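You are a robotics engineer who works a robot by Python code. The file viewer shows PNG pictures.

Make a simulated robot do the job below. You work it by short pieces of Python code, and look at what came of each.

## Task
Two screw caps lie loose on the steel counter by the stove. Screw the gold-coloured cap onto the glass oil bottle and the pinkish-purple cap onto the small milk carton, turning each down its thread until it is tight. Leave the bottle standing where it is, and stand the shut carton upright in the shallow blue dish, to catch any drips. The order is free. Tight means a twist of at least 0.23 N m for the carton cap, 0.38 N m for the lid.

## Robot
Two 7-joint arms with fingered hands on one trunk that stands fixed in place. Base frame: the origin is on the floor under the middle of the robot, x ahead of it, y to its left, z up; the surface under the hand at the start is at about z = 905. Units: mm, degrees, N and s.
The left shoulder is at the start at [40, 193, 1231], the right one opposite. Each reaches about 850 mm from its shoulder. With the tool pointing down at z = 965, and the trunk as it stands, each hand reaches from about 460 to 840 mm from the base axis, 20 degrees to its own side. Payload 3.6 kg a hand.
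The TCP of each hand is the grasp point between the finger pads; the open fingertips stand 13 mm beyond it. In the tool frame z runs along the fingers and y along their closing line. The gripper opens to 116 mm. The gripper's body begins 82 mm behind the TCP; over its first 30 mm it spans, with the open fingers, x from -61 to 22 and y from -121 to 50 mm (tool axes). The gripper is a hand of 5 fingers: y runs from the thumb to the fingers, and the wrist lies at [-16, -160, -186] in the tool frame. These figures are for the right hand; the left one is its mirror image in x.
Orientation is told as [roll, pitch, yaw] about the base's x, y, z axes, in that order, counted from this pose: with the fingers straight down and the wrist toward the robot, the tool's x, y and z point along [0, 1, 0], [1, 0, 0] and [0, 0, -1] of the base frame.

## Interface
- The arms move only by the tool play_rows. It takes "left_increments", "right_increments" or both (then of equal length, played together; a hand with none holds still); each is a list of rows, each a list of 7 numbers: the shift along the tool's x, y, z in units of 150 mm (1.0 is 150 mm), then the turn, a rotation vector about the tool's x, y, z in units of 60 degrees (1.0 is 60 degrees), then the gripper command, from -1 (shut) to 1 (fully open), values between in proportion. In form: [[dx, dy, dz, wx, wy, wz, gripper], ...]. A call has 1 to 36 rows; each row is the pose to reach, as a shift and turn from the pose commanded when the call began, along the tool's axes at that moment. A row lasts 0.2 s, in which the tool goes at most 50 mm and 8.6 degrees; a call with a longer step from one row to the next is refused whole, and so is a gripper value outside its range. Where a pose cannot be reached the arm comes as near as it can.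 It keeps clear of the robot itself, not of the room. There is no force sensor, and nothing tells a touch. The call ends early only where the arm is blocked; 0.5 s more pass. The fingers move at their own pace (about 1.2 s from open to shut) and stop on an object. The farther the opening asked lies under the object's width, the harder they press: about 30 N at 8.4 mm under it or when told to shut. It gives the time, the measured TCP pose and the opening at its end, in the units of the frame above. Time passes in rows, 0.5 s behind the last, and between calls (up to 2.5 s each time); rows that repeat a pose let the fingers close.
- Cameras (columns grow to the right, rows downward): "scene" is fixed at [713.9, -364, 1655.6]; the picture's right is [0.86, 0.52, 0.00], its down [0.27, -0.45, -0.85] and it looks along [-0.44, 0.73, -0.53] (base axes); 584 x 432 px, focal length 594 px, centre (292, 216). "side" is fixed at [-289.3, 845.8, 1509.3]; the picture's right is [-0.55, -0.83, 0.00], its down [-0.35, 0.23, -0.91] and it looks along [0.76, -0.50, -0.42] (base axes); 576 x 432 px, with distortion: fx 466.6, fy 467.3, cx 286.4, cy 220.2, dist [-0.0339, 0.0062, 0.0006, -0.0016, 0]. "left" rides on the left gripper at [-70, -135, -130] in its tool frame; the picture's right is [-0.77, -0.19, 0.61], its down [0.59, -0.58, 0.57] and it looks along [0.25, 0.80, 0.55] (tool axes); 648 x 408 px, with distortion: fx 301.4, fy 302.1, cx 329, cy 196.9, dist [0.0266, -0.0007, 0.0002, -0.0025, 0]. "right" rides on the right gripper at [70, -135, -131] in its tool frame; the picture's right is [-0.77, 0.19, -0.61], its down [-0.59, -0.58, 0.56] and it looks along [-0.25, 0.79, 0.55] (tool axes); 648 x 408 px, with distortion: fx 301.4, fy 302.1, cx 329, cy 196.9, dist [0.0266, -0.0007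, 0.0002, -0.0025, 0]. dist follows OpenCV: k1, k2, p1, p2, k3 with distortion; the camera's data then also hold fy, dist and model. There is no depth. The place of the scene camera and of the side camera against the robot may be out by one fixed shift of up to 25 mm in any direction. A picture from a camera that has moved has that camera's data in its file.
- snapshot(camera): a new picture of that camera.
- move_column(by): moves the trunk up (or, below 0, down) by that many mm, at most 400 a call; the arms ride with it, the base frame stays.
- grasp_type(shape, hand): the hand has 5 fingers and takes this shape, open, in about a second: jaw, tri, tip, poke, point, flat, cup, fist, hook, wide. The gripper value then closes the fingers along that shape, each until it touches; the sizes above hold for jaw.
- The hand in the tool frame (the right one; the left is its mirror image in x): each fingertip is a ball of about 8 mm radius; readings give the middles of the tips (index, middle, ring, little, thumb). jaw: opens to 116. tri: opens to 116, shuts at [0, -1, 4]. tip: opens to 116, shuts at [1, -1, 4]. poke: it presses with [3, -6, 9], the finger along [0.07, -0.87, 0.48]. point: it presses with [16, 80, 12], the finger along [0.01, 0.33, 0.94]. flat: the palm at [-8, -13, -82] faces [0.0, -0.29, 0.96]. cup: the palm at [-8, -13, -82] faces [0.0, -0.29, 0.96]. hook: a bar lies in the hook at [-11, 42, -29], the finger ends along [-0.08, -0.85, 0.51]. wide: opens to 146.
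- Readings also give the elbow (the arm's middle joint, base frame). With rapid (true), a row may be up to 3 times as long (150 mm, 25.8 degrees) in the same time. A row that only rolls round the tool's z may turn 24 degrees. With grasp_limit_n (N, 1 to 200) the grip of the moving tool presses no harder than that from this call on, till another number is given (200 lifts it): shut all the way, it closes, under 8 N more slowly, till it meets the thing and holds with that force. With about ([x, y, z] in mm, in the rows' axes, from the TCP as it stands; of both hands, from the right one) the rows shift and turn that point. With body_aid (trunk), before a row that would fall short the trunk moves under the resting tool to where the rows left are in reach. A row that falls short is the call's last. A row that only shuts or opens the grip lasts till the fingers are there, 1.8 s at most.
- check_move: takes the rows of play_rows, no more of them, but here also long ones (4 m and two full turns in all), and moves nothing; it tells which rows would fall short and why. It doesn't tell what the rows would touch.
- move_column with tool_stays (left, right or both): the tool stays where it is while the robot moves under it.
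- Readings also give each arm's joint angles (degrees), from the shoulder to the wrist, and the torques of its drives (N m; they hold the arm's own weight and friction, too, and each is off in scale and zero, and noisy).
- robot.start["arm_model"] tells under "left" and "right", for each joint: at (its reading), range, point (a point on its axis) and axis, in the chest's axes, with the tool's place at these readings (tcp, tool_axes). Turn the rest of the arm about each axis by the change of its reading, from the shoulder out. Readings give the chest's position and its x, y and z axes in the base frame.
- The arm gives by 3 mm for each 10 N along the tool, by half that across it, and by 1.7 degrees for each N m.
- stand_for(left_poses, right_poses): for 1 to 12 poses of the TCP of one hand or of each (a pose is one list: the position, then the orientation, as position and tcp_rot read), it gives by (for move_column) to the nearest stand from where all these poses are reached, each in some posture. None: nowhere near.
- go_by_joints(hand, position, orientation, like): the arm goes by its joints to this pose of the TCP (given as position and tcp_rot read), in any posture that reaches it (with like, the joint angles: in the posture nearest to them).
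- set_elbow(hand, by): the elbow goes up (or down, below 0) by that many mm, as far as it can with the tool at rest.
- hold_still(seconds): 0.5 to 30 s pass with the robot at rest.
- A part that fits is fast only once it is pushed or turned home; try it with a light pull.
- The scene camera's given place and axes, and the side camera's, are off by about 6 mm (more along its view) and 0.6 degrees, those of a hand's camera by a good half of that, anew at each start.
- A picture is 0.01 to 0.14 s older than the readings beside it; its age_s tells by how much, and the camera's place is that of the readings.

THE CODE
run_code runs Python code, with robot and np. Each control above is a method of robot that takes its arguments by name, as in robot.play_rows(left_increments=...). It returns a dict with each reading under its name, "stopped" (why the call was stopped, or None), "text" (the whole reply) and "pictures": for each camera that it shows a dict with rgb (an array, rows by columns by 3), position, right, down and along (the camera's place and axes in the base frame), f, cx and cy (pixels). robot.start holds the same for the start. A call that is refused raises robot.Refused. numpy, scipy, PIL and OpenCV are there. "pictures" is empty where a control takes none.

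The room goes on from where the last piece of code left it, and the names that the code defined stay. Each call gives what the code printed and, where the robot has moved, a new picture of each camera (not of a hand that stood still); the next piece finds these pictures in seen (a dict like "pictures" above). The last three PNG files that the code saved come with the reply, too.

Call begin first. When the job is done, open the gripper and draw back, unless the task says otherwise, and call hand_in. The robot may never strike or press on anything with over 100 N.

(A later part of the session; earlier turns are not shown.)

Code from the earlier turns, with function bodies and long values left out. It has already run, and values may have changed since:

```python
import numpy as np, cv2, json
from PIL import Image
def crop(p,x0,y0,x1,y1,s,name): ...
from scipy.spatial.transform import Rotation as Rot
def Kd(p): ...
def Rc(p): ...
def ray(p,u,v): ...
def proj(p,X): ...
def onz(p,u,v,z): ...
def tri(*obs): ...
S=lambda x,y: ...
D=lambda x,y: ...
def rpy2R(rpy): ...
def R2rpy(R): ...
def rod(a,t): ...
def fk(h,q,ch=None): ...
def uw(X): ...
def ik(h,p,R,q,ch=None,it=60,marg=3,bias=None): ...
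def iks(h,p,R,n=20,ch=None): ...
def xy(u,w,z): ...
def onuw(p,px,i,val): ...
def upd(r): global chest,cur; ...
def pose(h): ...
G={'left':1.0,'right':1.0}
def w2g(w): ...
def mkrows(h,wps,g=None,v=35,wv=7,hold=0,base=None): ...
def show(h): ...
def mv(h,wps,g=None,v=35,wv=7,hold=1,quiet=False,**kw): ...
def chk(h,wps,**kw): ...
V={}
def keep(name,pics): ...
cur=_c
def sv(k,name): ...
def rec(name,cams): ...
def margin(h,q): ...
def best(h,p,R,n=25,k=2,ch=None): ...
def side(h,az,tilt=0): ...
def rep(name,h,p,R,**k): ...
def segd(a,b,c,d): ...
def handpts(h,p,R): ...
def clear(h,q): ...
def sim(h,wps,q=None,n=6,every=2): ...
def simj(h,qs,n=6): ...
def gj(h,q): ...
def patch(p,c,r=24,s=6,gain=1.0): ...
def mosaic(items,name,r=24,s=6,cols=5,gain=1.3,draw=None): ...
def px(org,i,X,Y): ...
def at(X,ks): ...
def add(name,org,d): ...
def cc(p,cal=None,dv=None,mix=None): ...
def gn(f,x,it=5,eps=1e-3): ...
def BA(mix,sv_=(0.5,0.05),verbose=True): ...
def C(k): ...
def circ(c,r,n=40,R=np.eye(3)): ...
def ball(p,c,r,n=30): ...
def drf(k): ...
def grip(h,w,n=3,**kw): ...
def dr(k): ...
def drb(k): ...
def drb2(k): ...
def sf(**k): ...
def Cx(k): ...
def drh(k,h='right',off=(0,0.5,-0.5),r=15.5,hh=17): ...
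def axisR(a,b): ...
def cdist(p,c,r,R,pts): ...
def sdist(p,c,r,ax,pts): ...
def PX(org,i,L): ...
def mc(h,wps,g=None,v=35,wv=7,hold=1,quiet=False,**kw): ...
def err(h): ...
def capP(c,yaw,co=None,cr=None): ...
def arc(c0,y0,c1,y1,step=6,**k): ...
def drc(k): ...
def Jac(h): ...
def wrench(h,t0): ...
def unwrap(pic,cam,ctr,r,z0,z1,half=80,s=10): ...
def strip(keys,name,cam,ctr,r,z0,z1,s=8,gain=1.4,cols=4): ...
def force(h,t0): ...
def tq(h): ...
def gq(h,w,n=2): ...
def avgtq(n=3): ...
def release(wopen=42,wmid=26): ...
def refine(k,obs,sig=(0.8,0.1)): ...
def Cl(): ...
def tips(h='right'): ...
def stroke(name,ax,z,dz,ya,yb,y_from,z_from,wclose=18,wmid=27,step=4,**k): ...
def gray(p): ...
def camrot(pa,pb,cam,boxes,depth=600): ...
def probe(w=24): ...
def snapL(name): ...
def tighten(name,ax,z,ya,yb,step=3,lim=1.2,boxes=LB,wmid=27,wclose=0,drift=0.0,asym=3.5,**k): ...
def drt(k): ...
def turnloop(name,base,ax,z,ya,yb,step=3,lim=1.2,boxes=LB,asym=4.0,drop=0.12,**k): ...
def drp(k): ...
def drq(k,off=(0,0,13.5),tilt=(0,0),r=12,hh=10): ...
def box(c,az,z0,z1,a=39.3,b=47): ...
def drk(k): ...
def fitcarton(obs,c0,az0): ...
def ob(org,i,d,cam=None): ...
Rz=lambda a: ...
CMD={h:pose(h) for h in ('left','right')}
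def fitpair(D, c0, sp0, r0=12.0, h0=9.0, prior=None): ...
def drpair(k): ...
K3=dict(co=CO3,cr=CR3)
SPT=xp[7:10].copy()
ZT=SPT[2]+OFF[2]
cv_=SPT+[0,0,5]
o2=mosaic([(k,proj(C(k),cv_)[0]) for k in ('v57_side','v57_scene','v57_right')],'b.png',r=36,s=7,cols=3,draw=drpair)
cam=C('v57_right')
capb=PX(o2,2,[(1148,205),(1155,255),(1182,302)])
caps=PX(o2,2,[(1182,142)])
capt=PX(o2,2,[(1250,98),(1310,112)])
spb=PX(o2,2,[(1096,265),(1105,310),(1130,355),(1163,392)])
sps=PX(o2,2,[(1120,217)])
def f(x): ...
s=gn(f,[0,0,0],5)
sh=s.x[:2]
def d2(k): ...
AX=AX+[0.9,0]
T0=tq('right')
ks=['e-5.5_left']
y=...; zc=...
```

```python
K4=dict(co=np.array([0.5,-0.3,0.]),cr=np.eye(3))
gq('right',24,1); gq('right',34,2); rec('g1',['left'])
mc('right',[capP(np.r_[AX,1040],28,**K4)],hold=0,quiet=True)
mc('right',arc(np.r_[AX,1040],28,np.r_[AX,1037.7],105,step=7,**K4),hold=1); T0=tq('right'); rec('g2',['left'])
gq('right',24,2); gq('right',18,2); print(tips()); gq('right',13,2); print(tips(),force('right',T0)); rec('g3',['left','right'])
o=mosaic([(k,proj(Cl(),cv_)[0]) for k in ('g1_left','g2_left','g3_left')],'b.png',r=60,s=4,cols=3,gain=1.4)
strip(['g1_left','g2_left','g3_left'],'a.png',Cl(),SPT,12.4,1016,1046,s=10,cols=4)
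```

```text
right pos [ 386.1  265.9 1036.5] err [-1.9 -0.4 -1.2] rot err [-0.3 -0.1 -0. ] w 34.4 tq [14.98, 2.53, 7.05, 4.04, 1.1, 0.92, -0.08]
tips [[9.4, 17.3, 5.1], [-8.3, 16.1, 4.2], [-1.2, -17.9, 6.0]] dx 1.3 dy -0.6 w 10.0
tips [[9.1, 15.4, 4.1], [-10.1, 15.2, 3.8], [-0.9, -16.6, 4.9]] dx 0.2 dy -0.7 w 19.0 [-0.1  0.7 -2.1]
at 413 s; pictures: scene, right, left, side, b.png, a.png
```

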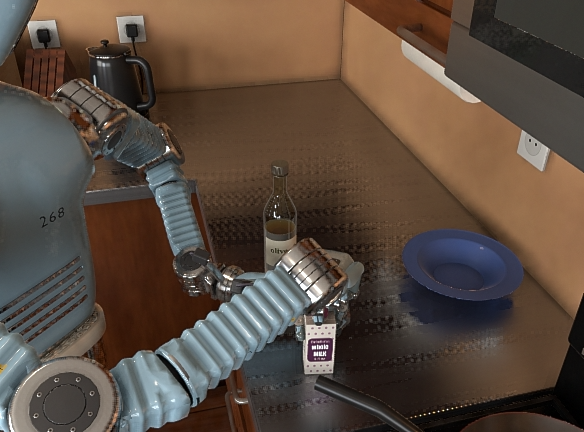

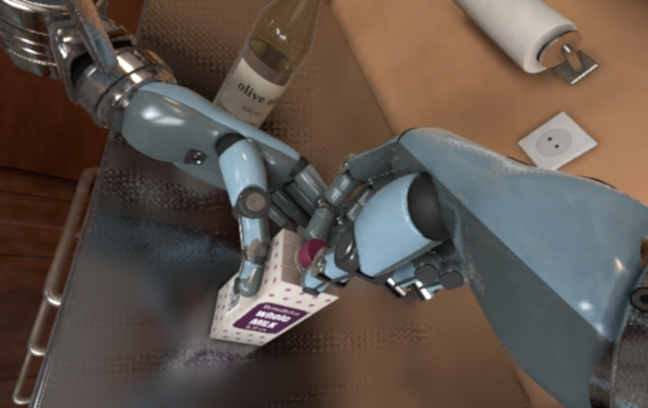

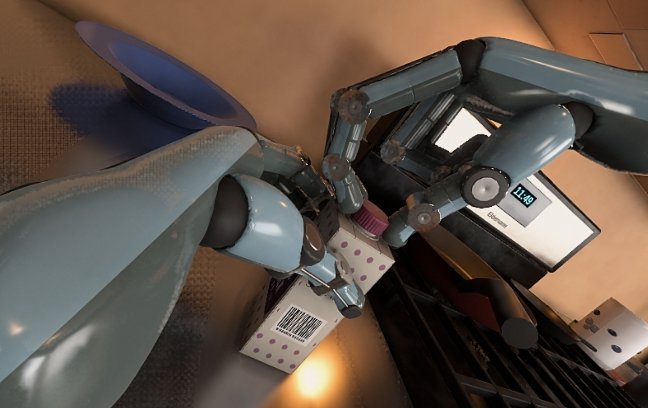

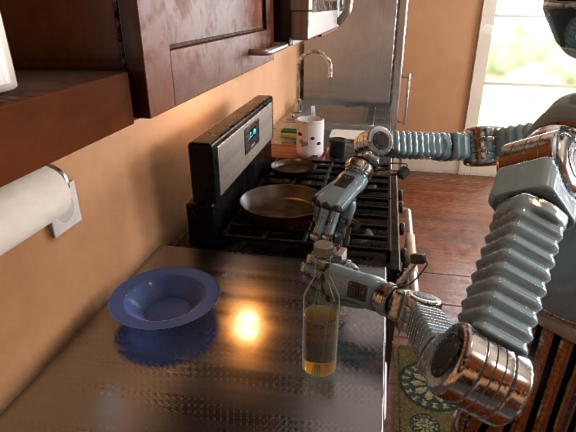

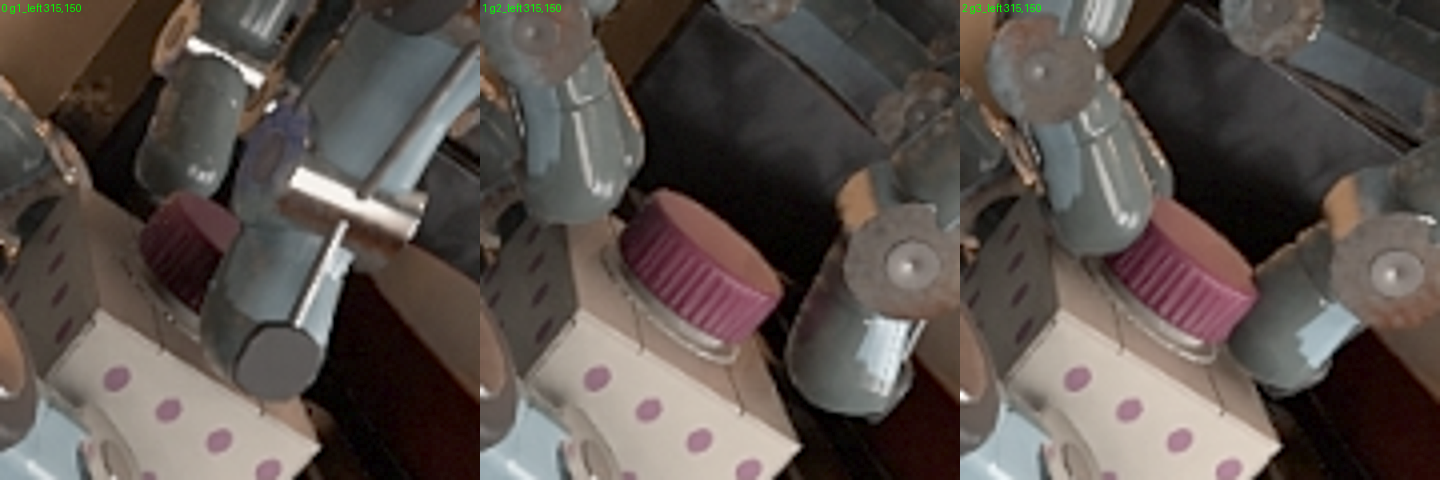

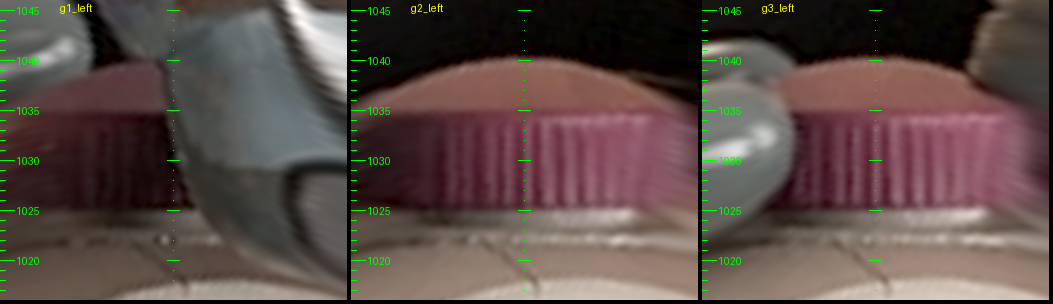

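```python
LB3=[(70,15,240,120),(570,295,648,380),(480,285,545,350),(400,310,560,408)]
def cartshift(pa,pb):
    a,b=gray(pa),gray(pb); m=np.zeros_like(a); cv2.fillPoly(m,[np.array([[250,350],[290,368],[322,325],[290,305]])],255); cv2.fillPoly(m,[np.array([[338,243],[388,266],[372,281],[350,258]])],255)
    p0=cv2.goodFeaturesToTrack(a,40,0.05,4,mask=m); p1,s_,e_=cv2.calcOpticalFlowPyrLK(a,b,p0,None,winSize=(9,9),maxLevel=1); d=(p1-p0)[:,0]; up=p0[:,0,1]<290
    return np.round(np.median(d[up],0),1).tolist(),np.round(np.median(d[~up],0),1).tolist()
def run(name,base,z,ya,yb,part,dzdeg=0.008,lim=0.2,**k):
    y=ya; ks=[]; hit=False
    while y-part>=yb-1e-6:
        mc('right',arc(np.r_[AX,z],y,np.r_[AX,max(ZMIN,z-part*dzdeg)],y-part,step=4,**k),hold=0,quiet=True); y-=part; z=max(ZMIN,z-part*dzdeg)
        pic=snapL(f'{name}_{y}'); rot=camrot(base,pic,Cl(),LB3); ks.append(f'{name}_{y}_left'); f=np.array(cur['right_fingertips']); t,R=pose('right')
        print(name,y,'z',round(z,1),'Lrot',rot[0],'carton',cartshift(V['v55_left'],pic),'Rlag',np.degrees(Rot.from_matrix(R@CMD['right'][1].T).as_rotvec())[2].round(1),'tx',f[[0,1,4],0],'ty',f[[0,1,4],1],'J',cur['right_joint torques'][4:])
        if rot[0][2]<-lim or abs(f[0,1]-f[1,1])>4: hit=True; break
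    return y,z,ks,hit
def regrip(name,y,z,ya,w=13,**k):
    gq('right',24,1); gq('right',34,2)
    mc('right',arc(np.r_[AX,z+1],y,np.r_[AX,z+1],ya,step=7,**k)+[capP(np.r_[AX,z],ya,**k)],hold=1,quiet=True); base=snapL(name+'_o')
    gq('right',24,2); gq('right',18,2); gq('right',w,2); print(name,tips()); return base
ZMIN=1036.4
y,z,ks,hit=run('h1',V['g2_left'],1037.7,105,33,18,**K4); kk=['g2_left']
if not hit:
    b=regrip('h2',y,z,105,**K4); kk.append('h2_o_left'); y,z,ks,hit=run('h2',b,z,105,33,18,**K4)
if not hit:
    b=regrip('h3',y,z,105,**K4); kk.append('h3_o_left'); y,z,ks,hit=run('h3',b,z,105,33,18,**K4)
strip(kk+ks,'a.png',Cl(),SPT,12.4,1016,1046,s=10,cols=4)
```

```text
h1 87 z 1037.6 Lrot [0.058, -0.014, 0.012] carton ([0.8999999761581421, 0.4000000059604645], [0.6000000238418579, 0.4000000059604645]) Rlag 0.2 tx [ 9.1 -9.3 -0.9] ty [ 15.4  14.5 -16.6] J [0.52, 1.29, -0.11]
h1 69 z 1037.4 Lrot [-0.014, 0.048, -0.084] carton ([-0.30000001192092896, -1.100000023841858], [-0.10000000149011612, -1.399999976158142]) Rlag 0.2 tx [ 9.1 -8.9  0.2] ty [ 15.4  14.4 -17. ] J [0.07, 1.28, -0.04]
h1 51 z 1037.3 Lrot [0.008, 0.012, -0.045] carton ([0.20000000298023224, -0.20000000298023224], [-0.20000000298023224, -0.10000000149011612]) Rlag 0.2 tx [ 8.7 -9.1  0.2] ty [ 16.3  14.4 -17. ] J [-0.75, 0.87, -0.09]
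h1 33 z 1037.1 Lrot [-0.013, -0.009, 0.058] carton ([0.6000000238418579, -0.30000001192092896], [0.5, -0.4000000059604645]) Rlag 0.2 tx [ 9.9 -9.5 -0.3] ty [ 16.2  13.9 -18. ] J [-1.73, 0.98, -0.06]
h2 tips [[9.6, 17.4, 3.9], [-9.9, 16.0, 4.1], [-0.8, -17.3, 3.0]] dx 1.6 dy -0.3 w 16.9
h2 87 z 1037.0 Lrot [0.001, -0.031, -0.019] carton ([-0.10000000149011612, -1.600000023841858], [0.4000000059604645, -1.100000023841858]) Rlag 0.3 tx [  9.3 -10.3  -0.5] ty [ 17.1  15.  -16.8] J [0.6, 1.67, -0.1]
h2 69 z 1036.8 Lrot [-0.016, -0.043, 0.035] carton ([-0.20000000298023224, -1.7000000476837158], [0.699999988079071, -1.0]) Rlag -0.0 tx [ 10.3 -10.3  -0.3] ty [ 17.6  15.  -18.1] J [-0.19, 1.41, -0.05]
h2 51 z 1036.7 Lrot [-0.04, 0.028, 0.006] carton ([0.20000000298023224, -1.5], [-0.0, -1.600000023841858]) Rlag -0.1 tx [  8.6 -10.3  -0.3] ty [ 17.2  15.  -18.1] J [-1.03, 0.79, -0.11]
h2 33 z 1036.5 Lrot [-0.038, 0.055, 0.023] carton ([-0.30000001192092896, -2.4000000953674316], [-0.30000001192092896, -2.0]) Rlag -0.0 tx [  8.6 -10.3  -0.3] ty [ 17.2  15.  -18.1] J [-1.48, 0.69, -0.03]
h3 tips [[9.8, 17.4, 3.6], [-8.4, 16.6, 3.6], [0.1, -18.6, 4.2]] dx 0.9 dy -0.8 w 15.1
h3 87 z 1036.4 Lrot [0.054, -0.013, -0.053] carton ([0.6000000238418579, -1.399999976158142], [0.30000001192092896, -1.100000023841858]) Rlag 0.2 tx [ 9.8 -9.5  0.2] ty [ 15.8  14.9 -19.4] J [0.43, 1.05, -0.16]
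h3 69 z 1036.4 Lrot [0.038, -0.002, -0.046] carton ([0.6000000238418579, -1.399999976158142], [0.20000000298023224, -1.100000023841858]) Rlag 0.1 tx [ 9.8 -9.9 -0.2] ty [ 15.8  15.3 -17.3] J [-0.18, 1.14, -0.15]
h3 51 z 1036.4 Lrot [0.031, -0.009, -0.085] carton ([0.5, -1.600000023841858], [0.30000001192092896, -1.2000000476837158]) Rlag 0.1 tx [ 9.8 -9.9 -0.5] ty [ 15.8  15.3 -18.6] J [-1.02, 0.72, -0.08]
h3 33 z 1036.4 Lrot [0.112, -0.037, -0.207] carton ([0.4000000059604645, -1.600000023841858], [-0.10000000149011612, -1.100000023841858]) Rlag 0.4 tx [ 9.8 -9.9 -2. ] ty [ 15.8  14.9 -18. ] J [-1.05, 0.52, -0.02]
at 450 s; pictures: scene, right, left, side, a.png
```

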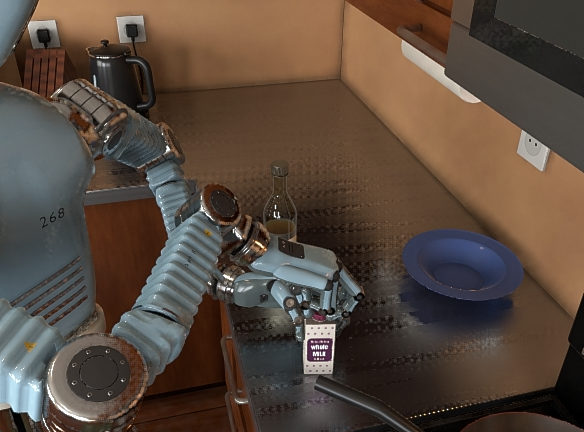

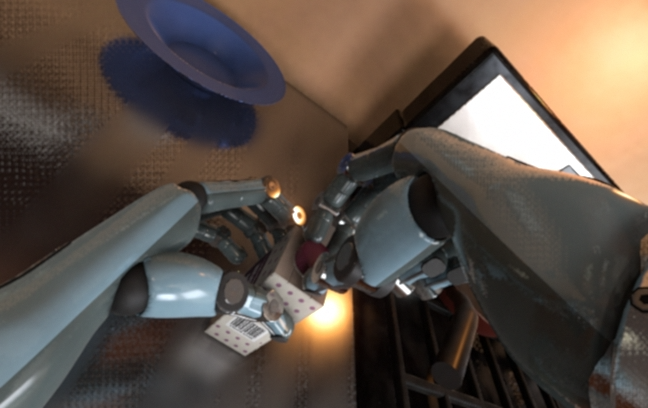

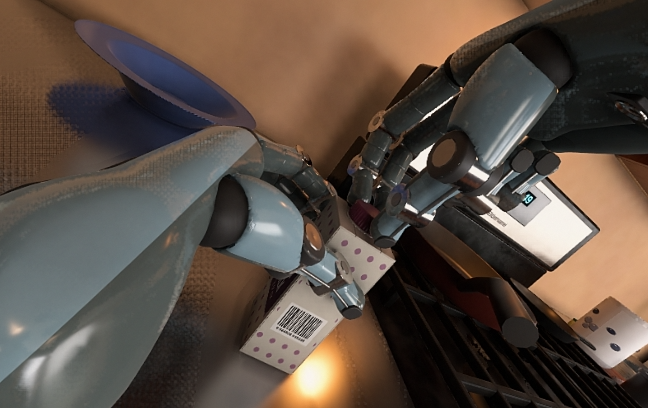

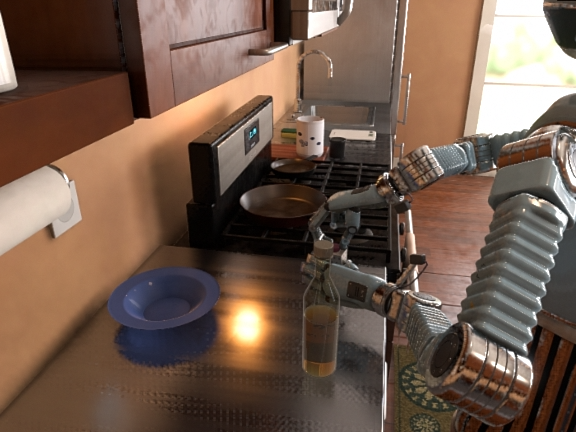

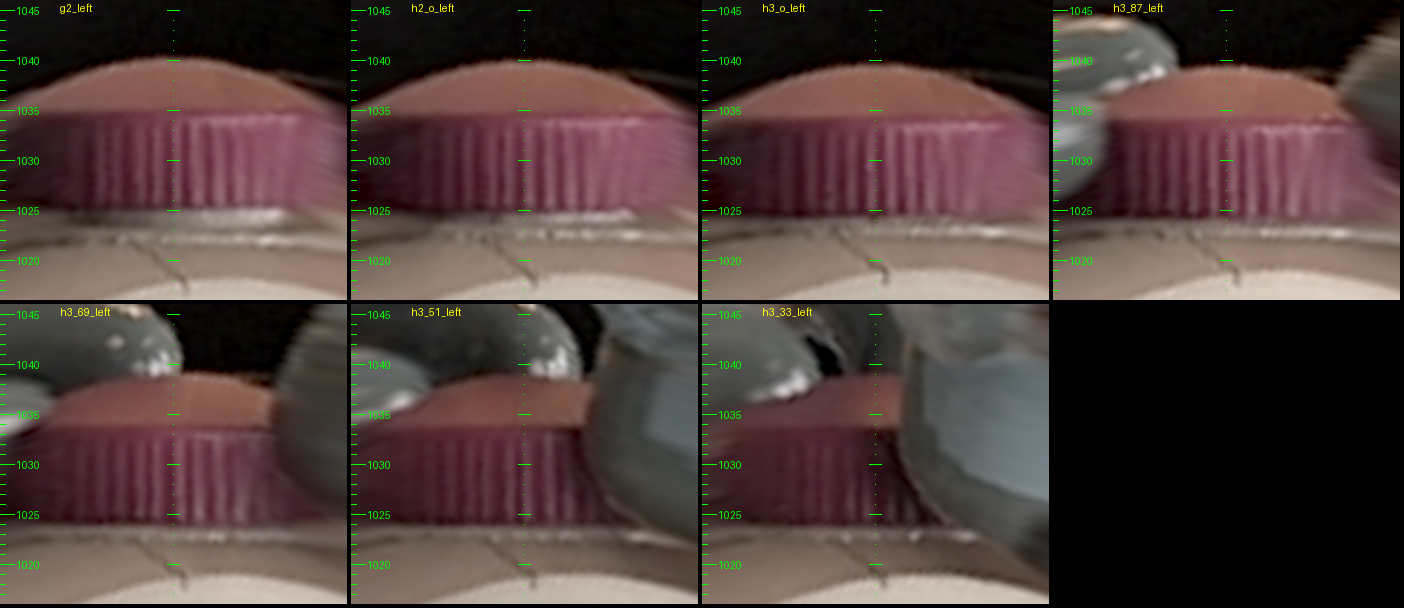

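```python
K4['co']=np.array([1.0,-0.3,0.])
b=regrip('i1',y,z,105,w=13,**K4); gq('right',0,3); print(tips(),camrot(b,snapL('i1_c'),Cl(),LB3),cur['right_joint torques'][4:])
def turn2(name,base,z,ya,yb,step=3,lim=0.75,drop=0.15,**k):
    y=ya; ks=[]; pk=0
    while y-step>=yb:
        mc('right',arc(np.r_[AX,z],y,np.r_[AX,z],y-step,step=step,**k),hold=0,quiet=True); y-=step
        pic=snapL(f'{name}_{y}'); rot=camrot(base,pic,Cl(),LB3); ks.append(f'{name}_{y}_left'); t,R=pose('right'); f=np.array(cur['right_fingertips']); pk=max(pk,-rot[0][2]); cs_=cartshift(base,pic)
        print(y,'Lrot',rot[0],'carton',np.round(cs_,1).ravel(),'Rlag',np.degrees(Rot.from_matrix(R@CMD['right'][1].T).as_rotvec())[2].round(1),'tx',f[[0,1,4],0],'ty',f[[0,1,4],1],'J',cur['right_joint torques'][4:])
        if rot[0][2]<-lim or -rot[0][2]<pk-drop or abs(f[0,1]-f[1,1])>4.5 or np.abs(cs_).max()>6: break
    return y,ks
y,ks=turn2('i1',b,z,105,60,**K4)
strip(['i1_o_left','i1_c_left']+ks,'a.png',Cl(),SPT,12.4,1019,1043,s=10,cols=4)
```

```text
i1 tips [[10.3, 16.9, 5.2], [-9.6, 14.0, 4.2], [-0.4, -17.8, 5.0]] dx 3.2 dy -1.2 w 19.4
tips [[9.3, 17.9, 3.3], [-10.0, 13.3, 4.3], [-1.1, -15.7, 4.1]] dx 5.1 dy -0.0 w 13.3 ([0.014, -0.028, -0.034], 72, 0.12) [1.28, 0.49, -0.07]
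102 Lrot [-0.04, -0.022, -0.074] carton [-0.3 -0.1  0.4  0.1] Rlag 0.0 tx [  9.3 -10.   -1.1] ty [ 17.9  13.3 -15.7] J [1.26, 0.56, 0.01]
at 459 s; pictures: scene, right, side, a.png
```

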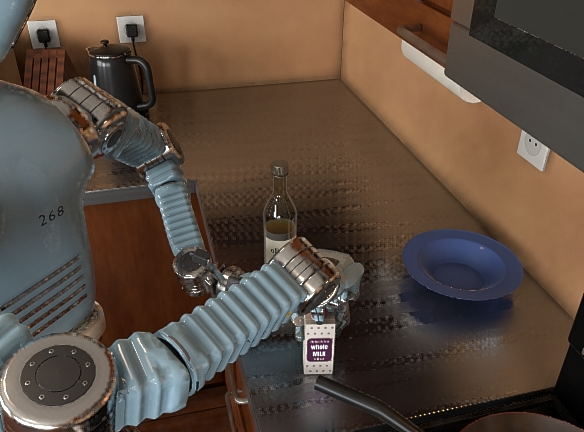

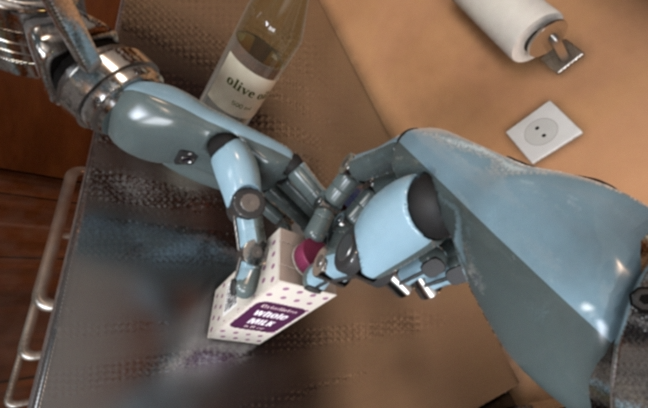

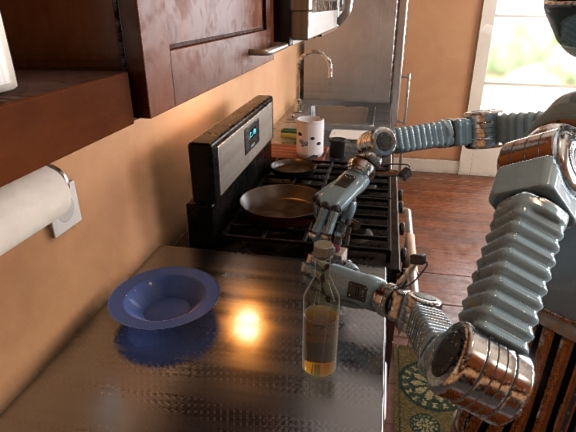

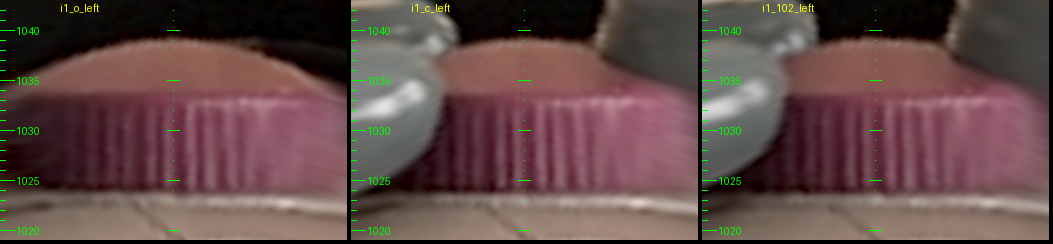

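```python
gq('right',15,1); K4['co']=np.array([-0.8,-0.1,0.])
b=regrip('i2',102,1036.2,105,w=13,**K4); z=1036.2; gq('right',0,3); print(tips(),camrot(b,snapL('i2_c'),Cl(),LB3),cur['right_joint torques'][4:])
y,ks=turn2('i2',b,z,105,60,**K4)
strip(['i2_o_left','i2_c_left']+ks,'a.png',Cl(),SPT,12.4,1019,1043,s=10,cols=4)
```

```text
i2 tips [[8.6, 16.0, 3.2], [-10.7, 16.8, 4.2], [0.1, -16.2, 4.9]] dx -0.9 dy 0.1 w 19.8
tips [[8.6, 16.0, 3.2], [-10.7, 16.8, 4.2], [-1.1, -15.8, 3.6]] dx -0.9 dy 0.3 w 14.8 ([-0.015, 0.012, 0.043], 58, 0.25) [0.8, 1.12, -0.13]
102 Lrot [-0.027, -0.005, 0.014] carton [-0.3 -0.3  0.5  0.1] Rlag 0.0 tx [  8.6 -10.7  -1.1] ty [ 16.   16.8 -15.8] J [0.53, 1.28, -0.08]
99 Lrot [0.082, -0.027, -0.099] carton [-0.1 -0.2 -0.   0.1] Rlag 0.0 tx [  9.5 -10.7  -1.7] ty [ 14.5  16.8 -16.2] J [0.25, 1.02, -0.16]
96 Lrot [0.06, -0.011, -0.194] carton [-0.1 -0.3 -0.2  0.1] Rlag 0.5 tx [  9.5 -10.7  -1.7] ty [ 14.5  16.8 -16.2] J [0.3, 1.08, -0.15]
93 Lrot [0.164, -0.061, -0.234] carton [-0.3 -0.3 -0.3  0.1] Rlag 0.5 tx [  9.5 -10.7  -1.7] ty [ 14.5  16.8 -16.2] J [-0.04, 1.12, -0.07]
90 Lrot [0.203, -0.086, -0.284] carton [-0.2 -0.4 -0.3  0. ] Rlag 0.6 tx [  9.5 -10.4  -1.7] ty [ 14.5  17.6 -16.2] J [-0.08, 0.87, -0.11]
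87 Lrot [0.238, -0.09, -0.303] carton [-0.9  0.2 -0.8  0.2] Rlag 0.7 tx [  9.5 -10.2  -0.5] ty [ 14.5  17.  -15.8] J [-0.16, 1.19, -0.07]
84 Lrot [0.243, -0.064, -0.345] carton [-0.5 -0.3 -0.9  0. ] Rlag 0.5 tx [  9.5 -10.   -0.5] ty [ 14.5  18.4 -15.8] J [-0.42, 0.96, -0.16]
81 Lrot [0.22, -0.076, -0.393] carton [-0.8 -0.5 -0.8 -0.1] Rlag 0.4 tx [  9.5 -10.   -0.5] ty [ 14.5  18.4 -15.8] J [-0.66, 0.93, -0.07]
78 Lrot [0.216, -0.075, -0.399] carton [-1.3 -1.5 -1.4 -1.5] Rlag 0.7 tx [  9.1 -10.    0. ] ty [ 14.1  18.4 -15.6] J [-0.97, 0.35, -0.09]
75 Lrot [0.282, -0.067, -0.432] carton [145.1 -50.1  -1.3  -0.1] Rlag 0.7 tx [  9.1 -10.   -1. ] ty [ 14.1  18.4 -16.7] J [-0.59, 0.4, -0.06]
at 473 s; pictures: scene, right, side, a.png
```

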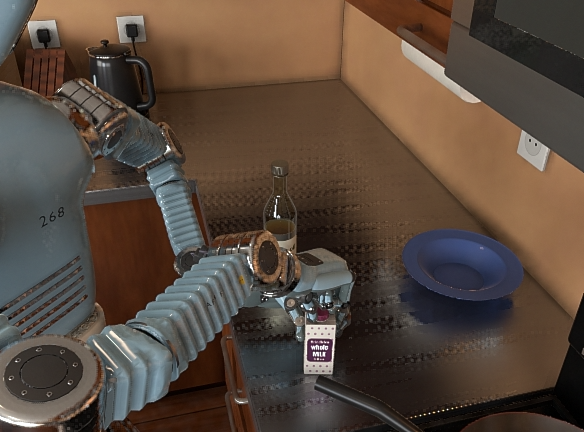

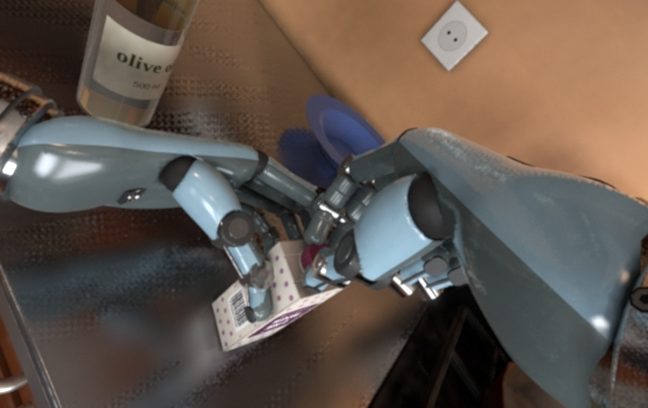

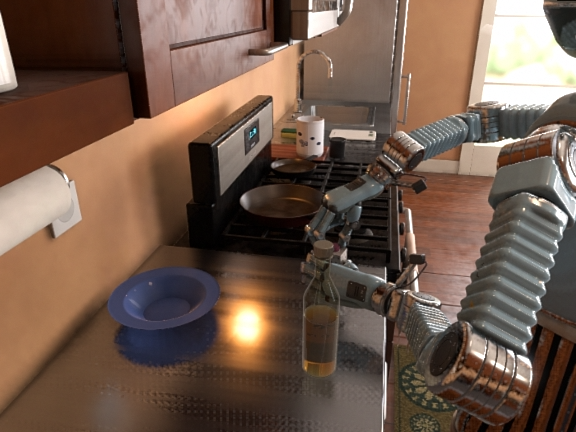

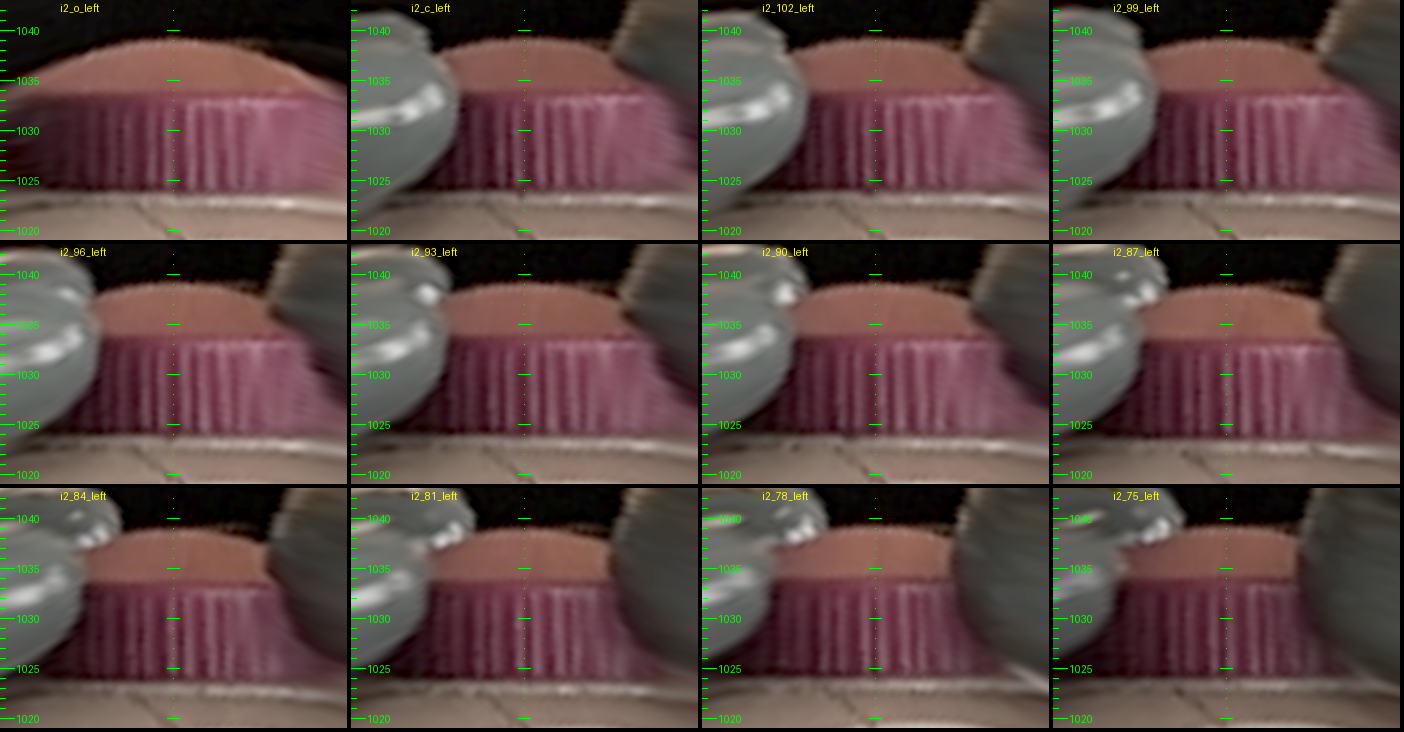

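```python
def cartshift(pa,pb):
    a,b=gray(pa),gray(pb); m=np.zeros_like(a); cv2.fillPoly(m,[np.array([[250,350],[290,368],[322,325],[290,305]])],255)
    p0=cv2.goodFeaturesToTrack(a,40,0.05,4,mask=m); p1,s_,e_=cv2.calcOpticalFlowPyrLK(a,b,p0,None,winSize=(9,9),maxLevel=1); d=(p1-p0)[:,0]
    return np.median(d,0).astype(float)
gq('right',15,1); K4['co']=np.array([0.3,-0.2,0.])
b=regrip('i3',75,1036.2,105,w=13,**K4); gq('right',0,3); print(tips(),camrot(b,snapL('i3_c'),Cl(),LB3),cur['right_joint torques'][4:],cartshift(V['v55_left'],b))
y,ks=turn2('i3',b,z,105,60,**K4)
strip(['i3_o_left','i3_c_left']+ks,'a.png',Cl(),SPT,12.4,1019,1043,s=10,cols=4)
```

```text
i3 tips [[8.8, 17.4, 3.8], [-10.6, 15.6, 3.3], [0.1, -16.3, 4.9]] dx 2.0 dy 0.1 w 19.8
tips [[8.8, 17.4, 3.8], [-10.1, 17.1, 6.0], [-0.3, -16.3, 4.9]] dx 0.3 dy 0.5 w 19.5 ([-0.019, 0.006, 0.031], 61, 0.1) [0.71, 0.59, -0.11] [ 0.1 -1.3]
102 Lrot [-0.004, -0.007, -0.034] carton [0.2 0.1] Rlag 0.1 tx [10.5 -8.9 -1. ] ty [ 15.   16.  -17.7] J [0.86, 0.57, -0.12]
99 Lrot [0.02, -0.016, -0.075] carton [0.1 0.1] Rlag 0.3 tx [ 8.6 -8.7 -1.3] ty [ 16.   17.6 -16.5] J [0.41, 0.78, -0.1]
96 Lrot [0.085, -0.04, -0.154] carton [0.2 0. ] Rlag 0.1 tx [  8.6 -10.4  -2.2] ty [ 16.   16.3 -16.1] J [0.11, 1.27, -0.12]
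93 Lrot [0.054, -0.04, -0.192] carton [-0.8 -0.8] Rlag 0.4 tx [  8.6 -10.4  -2.2] ty [ 16.   16.3 -16.1] J [0.3, 1.16, -0.05]
90 Lrot [0.121, -0.084, -0.224] carton [-0.7 -0.8] Rlag 0.6 tx [  9.8 -10.4  -2.2] ty [ 15.9  16.3 -16.1] J [-0.06, 1.58, -0.02]
87 Lrot [0.179, -0.1, -0.298] carton [-0.7 -0.8] Rlag 0.5 tx [ 10.2 -10.4  -2.2] ty [ 14.6  16.3 -16.1] J [-0.06, 1.35, -0.05]
84 Lrot [0.133, -0.059, -0.426] carton [-1.1 -1.1] Rlag 0.7 tx [10.2 -9.6 -2.2] ty [ 14.6  16.7 -16.1] J [-0.22, 0.76, 0.01]
81 Lrot [0.092, -0.043, -0.442] carton [-0.9 -1.2] Rlag 0.7 tx [10.2 -9.6 -2.2] ty [ 14.6  16.7 -16.1] J [-0.23, 0.86, 0.01]
78 Lrot [0.242, -0.1, -0.561] carton [-1.3 -1.2] Rlag 0.6 tx [10.2 -9.6 -2.2] ty [ 14.6  16.7 -16.1] J [-0.29, 0.66, 0.04]
75 Lrot [0.222, -0.12, -0.628] carton [-1.6 -1.5] Rlag 0.8 tx [10.2 -9.6 -0.8] ty [ 14.6  16.7 -16.4] J [-0.55, 0.38, 0.04]
72 Lrot [0.232, -0.096, -0.558] carton [-1.2 -1.3] Rlag 0.9 tx [  9.5 -10.6   0.3] ty [ 15.   16.  -16.1] J [-0.38, 0.21, 0.12]
69 Lrot [0.167, -0.075, -0.475] carton [-1.1 -1.3] Rlag 0.8 tx [  9.5 -10.6   0.3] ty [ 15.   16.  -16.1] J [-0.59, 0.58, 0.15]
at 489 s; pictures: scene, right, side, a.png
```

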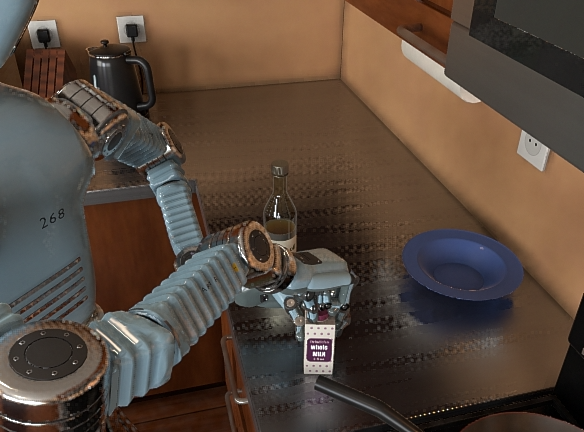

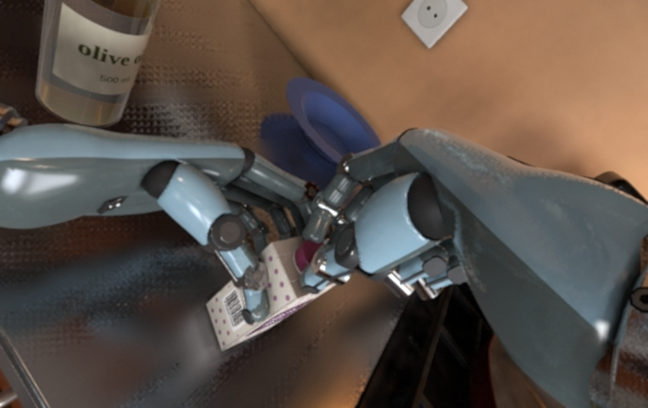

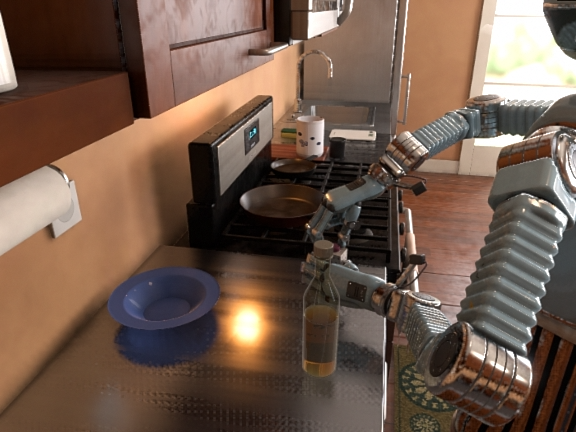

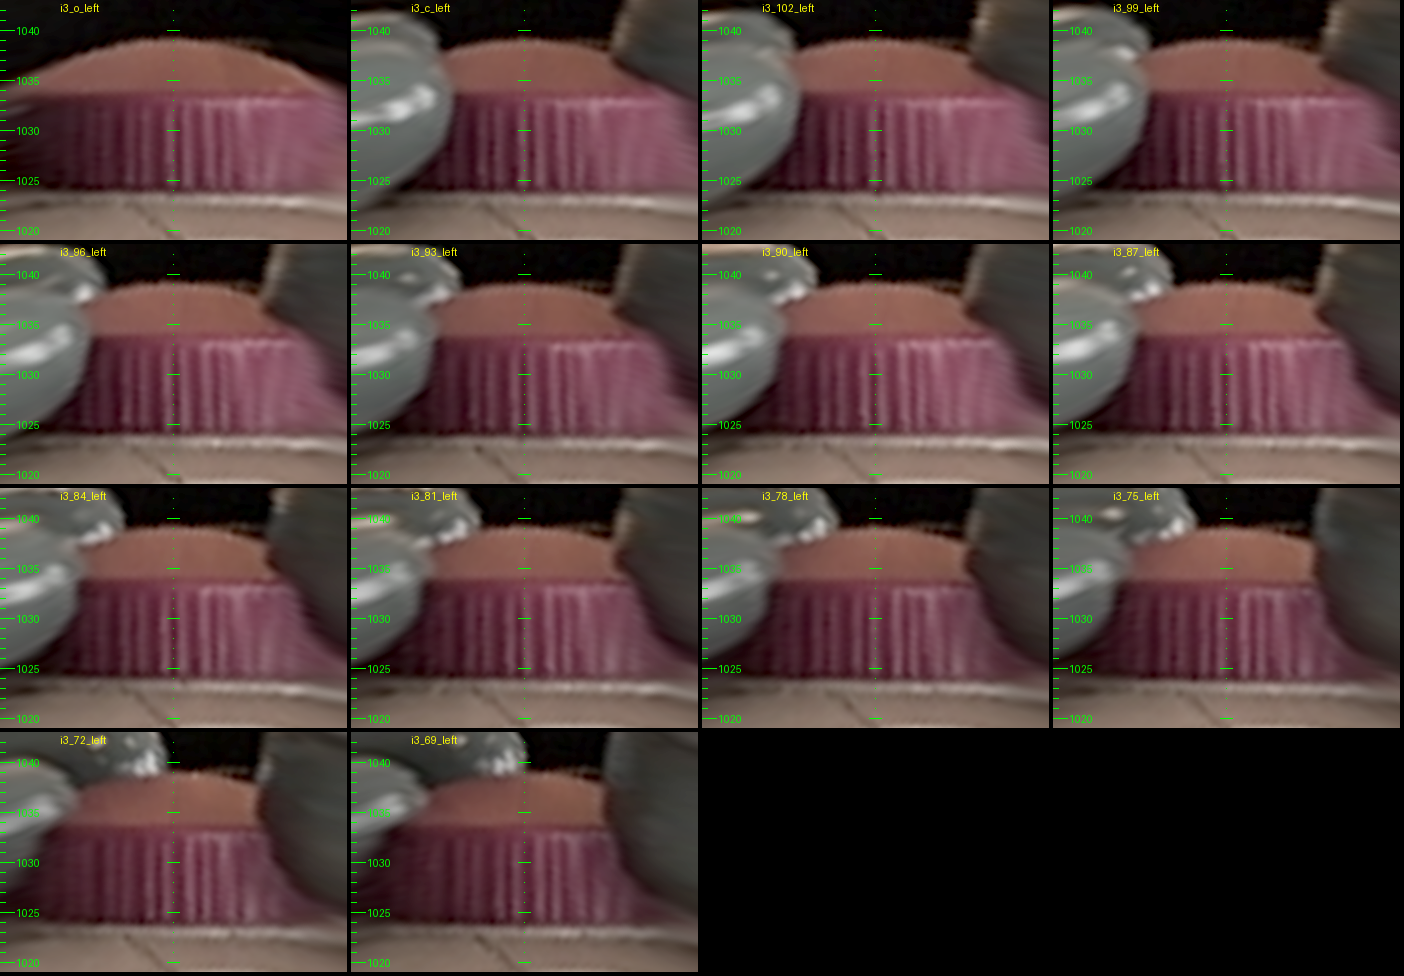

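```python
show('left'); show('right')
import inspect
print([k for k in V.keys()][-20:])
```

```text
left [380.1 265.3 994. ] [-76.2  -5.8  46.8] w 45.5 q [-27.1  54.  -27.8 127.2 106.3  46.3   6.1] elb [ -77.4  432.7 1118.4] t 488.9
right [ 387.3  263.5 1036.5] [-0.2  0.4 69.8] w 18.0 q [ 84.3  18.8 -81.4 100.8  49.9 -43.3  44.1] elb [ 361.1 -175.9 1264. ] t 488.9
['i2_90_left', 'i2_87_left', 'i2_84_left', 'i2_81_left', 'i2_78_left', 'i2_75_left', 'i3_o_left', 'i3_c_left', 'i3_102_left', 'i3_99_left', 'i3_96_left', 'i3_93_left', 'i3_90_left', 'i3_87_left', 'i3_84_left', 'i3_81_left', 'i3_78_left', 'i3_75_left', 'i3_72_left', 'i3_69_left']
at 489 s; pictures: none, as the robot has not moved
```

```python
print(G, CMD['right'][0], CMD['left'][0], R2rpy(CMD['left'][1]))
gq('right',15); gq('right',24); gq('right',36); gq('right',46)
show('right'); show('left')
rec('w0',['left','right','scene','side'])
```

```text
{'left': -0.3275862068965517, 'right': -1.0} [ 387.9  265.9 1036.2] [380.8 263.9 994.5] [-76.1  -5.7  47. ]
right [ 387.7  264.6 1035. ] [-0.2  0.4 69. ] w 44.3 q [ 83.9  18.5 -81.3 100.9  48.8 -44.2  45.4] elb [ 361.3 -176.8 1263.2] t 493.3
left [380.2 265.3 993.7] [-76.3  -5.9  47.3] w 45.5 q [-27.1  53.5 -28.  127.3 106.5  46.8   5.3] elb [ -80.4  430.9 1115.2] t 493.3
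at 493 s; pictures: scene, right, side
```

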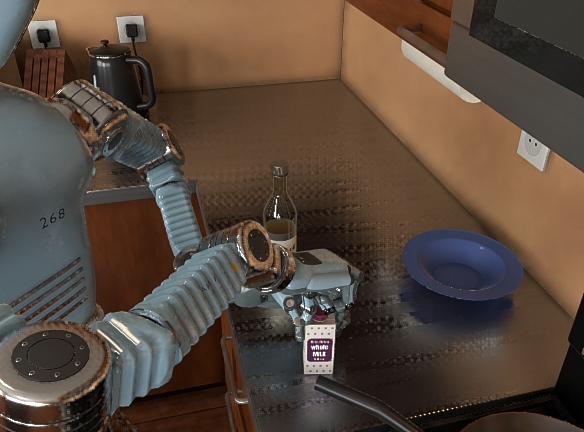

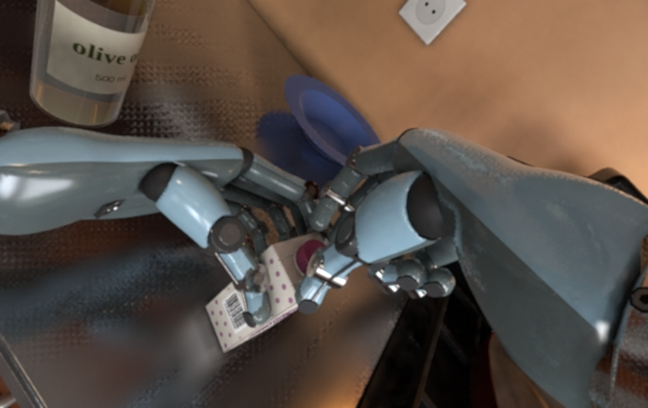

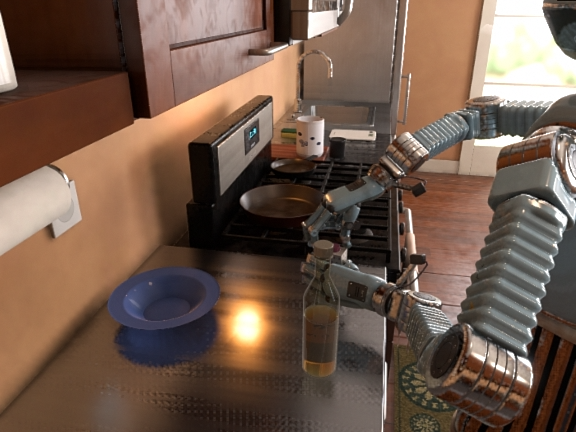

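```python
p,R=CMD['right']
wps=[(p+[0,0,70],None),(np.array([400,200,1160.]),rpy2R([0,0,58]))]
print(robot.check_move(right_increments=mkrows('right',wps,base=CMD['right']))['text'][:600])
sim('right',wps)
mc('right',wps,v=20)
rec('w1',['left','right','scene','side'])
Image.fromarray(V['w1_left']['rgb']).save('a.png')
```

```text
every row is in reach
right fingertips at the last pose, as now bent (base frame): [[408.0, 231.0, 1154.0], [423.0, 221.0, 1155.0], [406.0, 164.0, 1211.0], [415.0, 156.0, 1220.0], [383.0, 174.0, 1155.0]]
[ 87.  19. -80. 102.  52. -45.  45.] e 0 elb [ 362. -175. 1279.] armbot 181 handbot 174 cab 199 lowhand 1053 lowarm 1191
[ 89.  20. -78. 103.  56. -46.  44.] e 0 elb [ 364. -176. 1296.] armbot 182 handbot 174 cab 175 lowhand 1077 lowarm 1215
[ 92.  21. -76. 103.  59. -47.  44.] e 0 elb [ 364. -176. 1312.] armbot 184 handbot 174 cab 151 lowhand 1101 lowarm 1239
-
[ 92.  25. -75. 108.  58. -51.  48.] e 0 elb [ 364. -195. 1323.] armbot 205 handbot 193 cab 154 lowhand 1119 lowarm 1256
[ 93.  29. -73. 112.  58. -54.  52.] e 0 elb [ 362. -214. 1334.] armbot 227 handbot 213 cab 136 lowhand 1137 lowarm 1274
[ 94.  33. -71. 116.  59. -57.  55.] e 0 elb [ 359. -232. 1345.] armbot 250 handbot 235 cab 118 lowhand 1155 lowarm 1290
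-
right pos [ 398.2  198.5 1158.6] err [-1.8 -1.5 -1.4] rot err [-0.1  0.2 -0.1] w 44.4 tq [14.87, 6.38, 7.65, 0.49, -0.67, 0.81, -0.14]
at 496 s; pictures: scene, right, side, a.png
```

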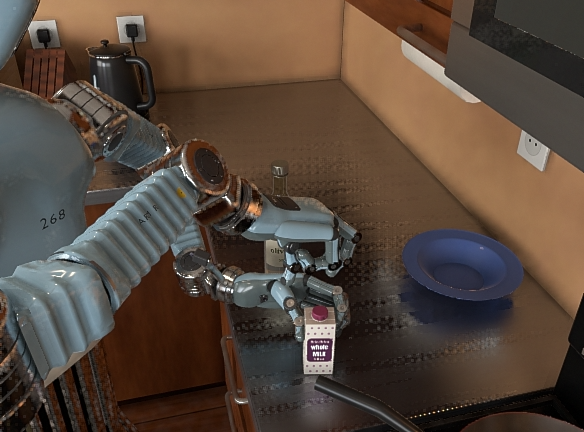

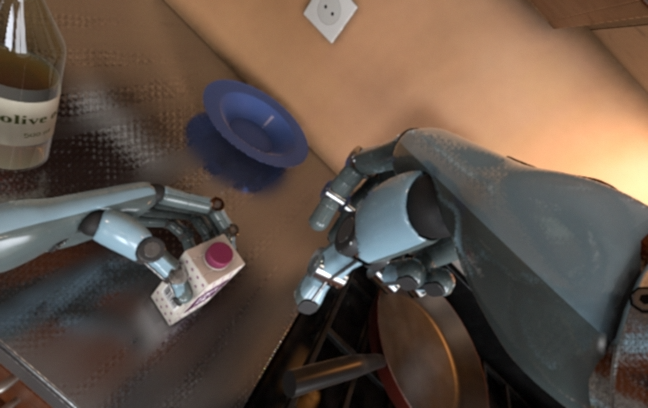

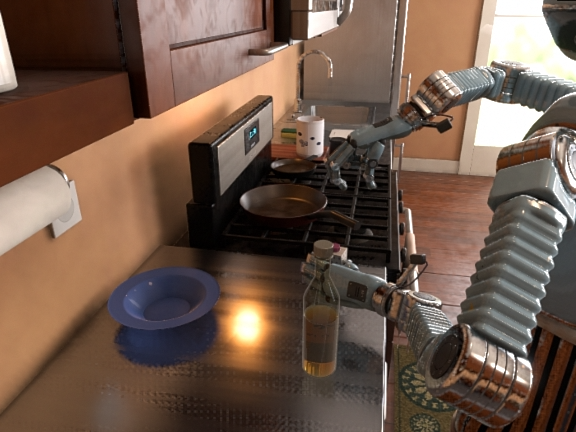

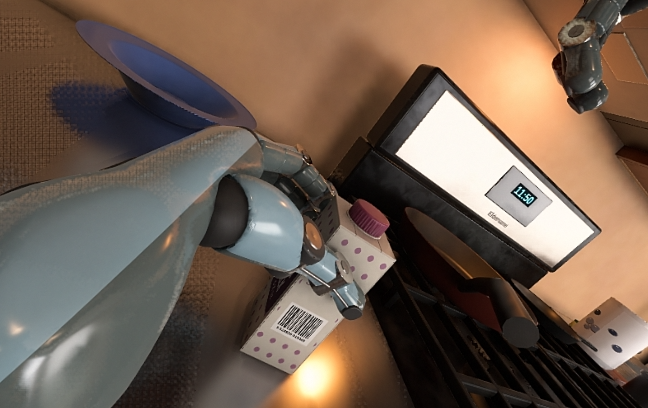

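```python
org=mosaic([('w1_scene',(463,265)),('w1_side',(164,298)),('w1_right',(255,124))],'a.png',r=70,s=6,cols=2,gain=1.8)
print(org)
org2=mosaic([('w1_left',(165,80))],'b.png',r=100,s=5,cols=1,gain=1.8); print(org2)
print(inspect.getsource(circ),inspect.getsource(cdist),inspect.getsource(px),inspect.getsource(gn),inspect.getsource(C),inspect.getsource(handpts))
```

```text
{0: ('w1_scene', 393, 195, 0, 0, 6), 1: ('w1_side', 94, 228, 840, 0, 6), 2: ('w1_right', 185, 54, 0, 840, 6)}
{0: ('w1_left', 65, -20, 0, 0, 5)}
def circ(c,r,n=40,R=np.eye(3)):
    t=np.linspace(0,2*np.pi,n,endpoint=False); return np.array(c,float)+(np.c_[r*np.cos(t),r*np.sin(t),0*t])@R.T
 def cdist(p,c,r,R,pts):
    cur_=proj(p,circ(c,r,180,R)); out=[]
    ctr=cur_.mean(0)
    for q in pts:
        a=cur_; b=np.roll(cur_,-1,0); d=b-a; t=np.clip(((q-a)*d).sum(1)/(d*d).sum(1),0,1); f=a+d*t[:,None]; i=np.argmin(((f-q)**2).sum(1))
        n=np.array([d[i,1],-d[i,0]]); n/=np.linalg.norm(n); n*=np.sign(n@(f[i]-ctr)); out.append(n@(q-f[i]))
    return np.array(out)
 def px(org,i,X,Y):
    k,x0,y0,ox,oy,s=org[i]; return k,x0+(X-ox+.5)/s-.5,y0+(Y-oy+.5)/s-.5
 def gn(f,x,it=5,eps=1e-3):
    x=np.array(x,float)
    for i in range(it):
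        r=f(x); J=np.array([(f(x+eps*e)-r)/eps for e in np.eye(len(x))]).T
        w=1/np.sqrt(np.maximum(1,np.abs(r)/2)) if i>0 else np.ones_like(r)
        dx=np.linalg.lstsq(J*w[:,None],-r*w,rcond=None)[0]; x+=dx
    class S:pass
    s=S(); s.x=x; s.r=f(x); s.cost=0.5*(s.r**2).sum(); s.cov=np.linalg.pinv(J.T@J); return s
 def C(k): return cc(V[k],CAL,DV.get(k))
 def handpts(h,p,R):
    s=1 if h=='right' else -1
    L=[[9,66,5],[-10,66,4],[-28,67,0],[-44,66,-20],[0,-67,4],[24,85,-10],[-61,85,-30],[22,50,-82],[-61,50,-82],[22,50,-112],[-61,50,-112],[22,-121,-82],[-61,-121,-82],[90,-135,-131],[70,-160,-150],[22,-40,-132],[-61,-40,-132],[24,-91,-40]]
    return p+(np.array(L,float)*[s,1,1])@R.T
at 496 s; pictures: a.png, b.png
```

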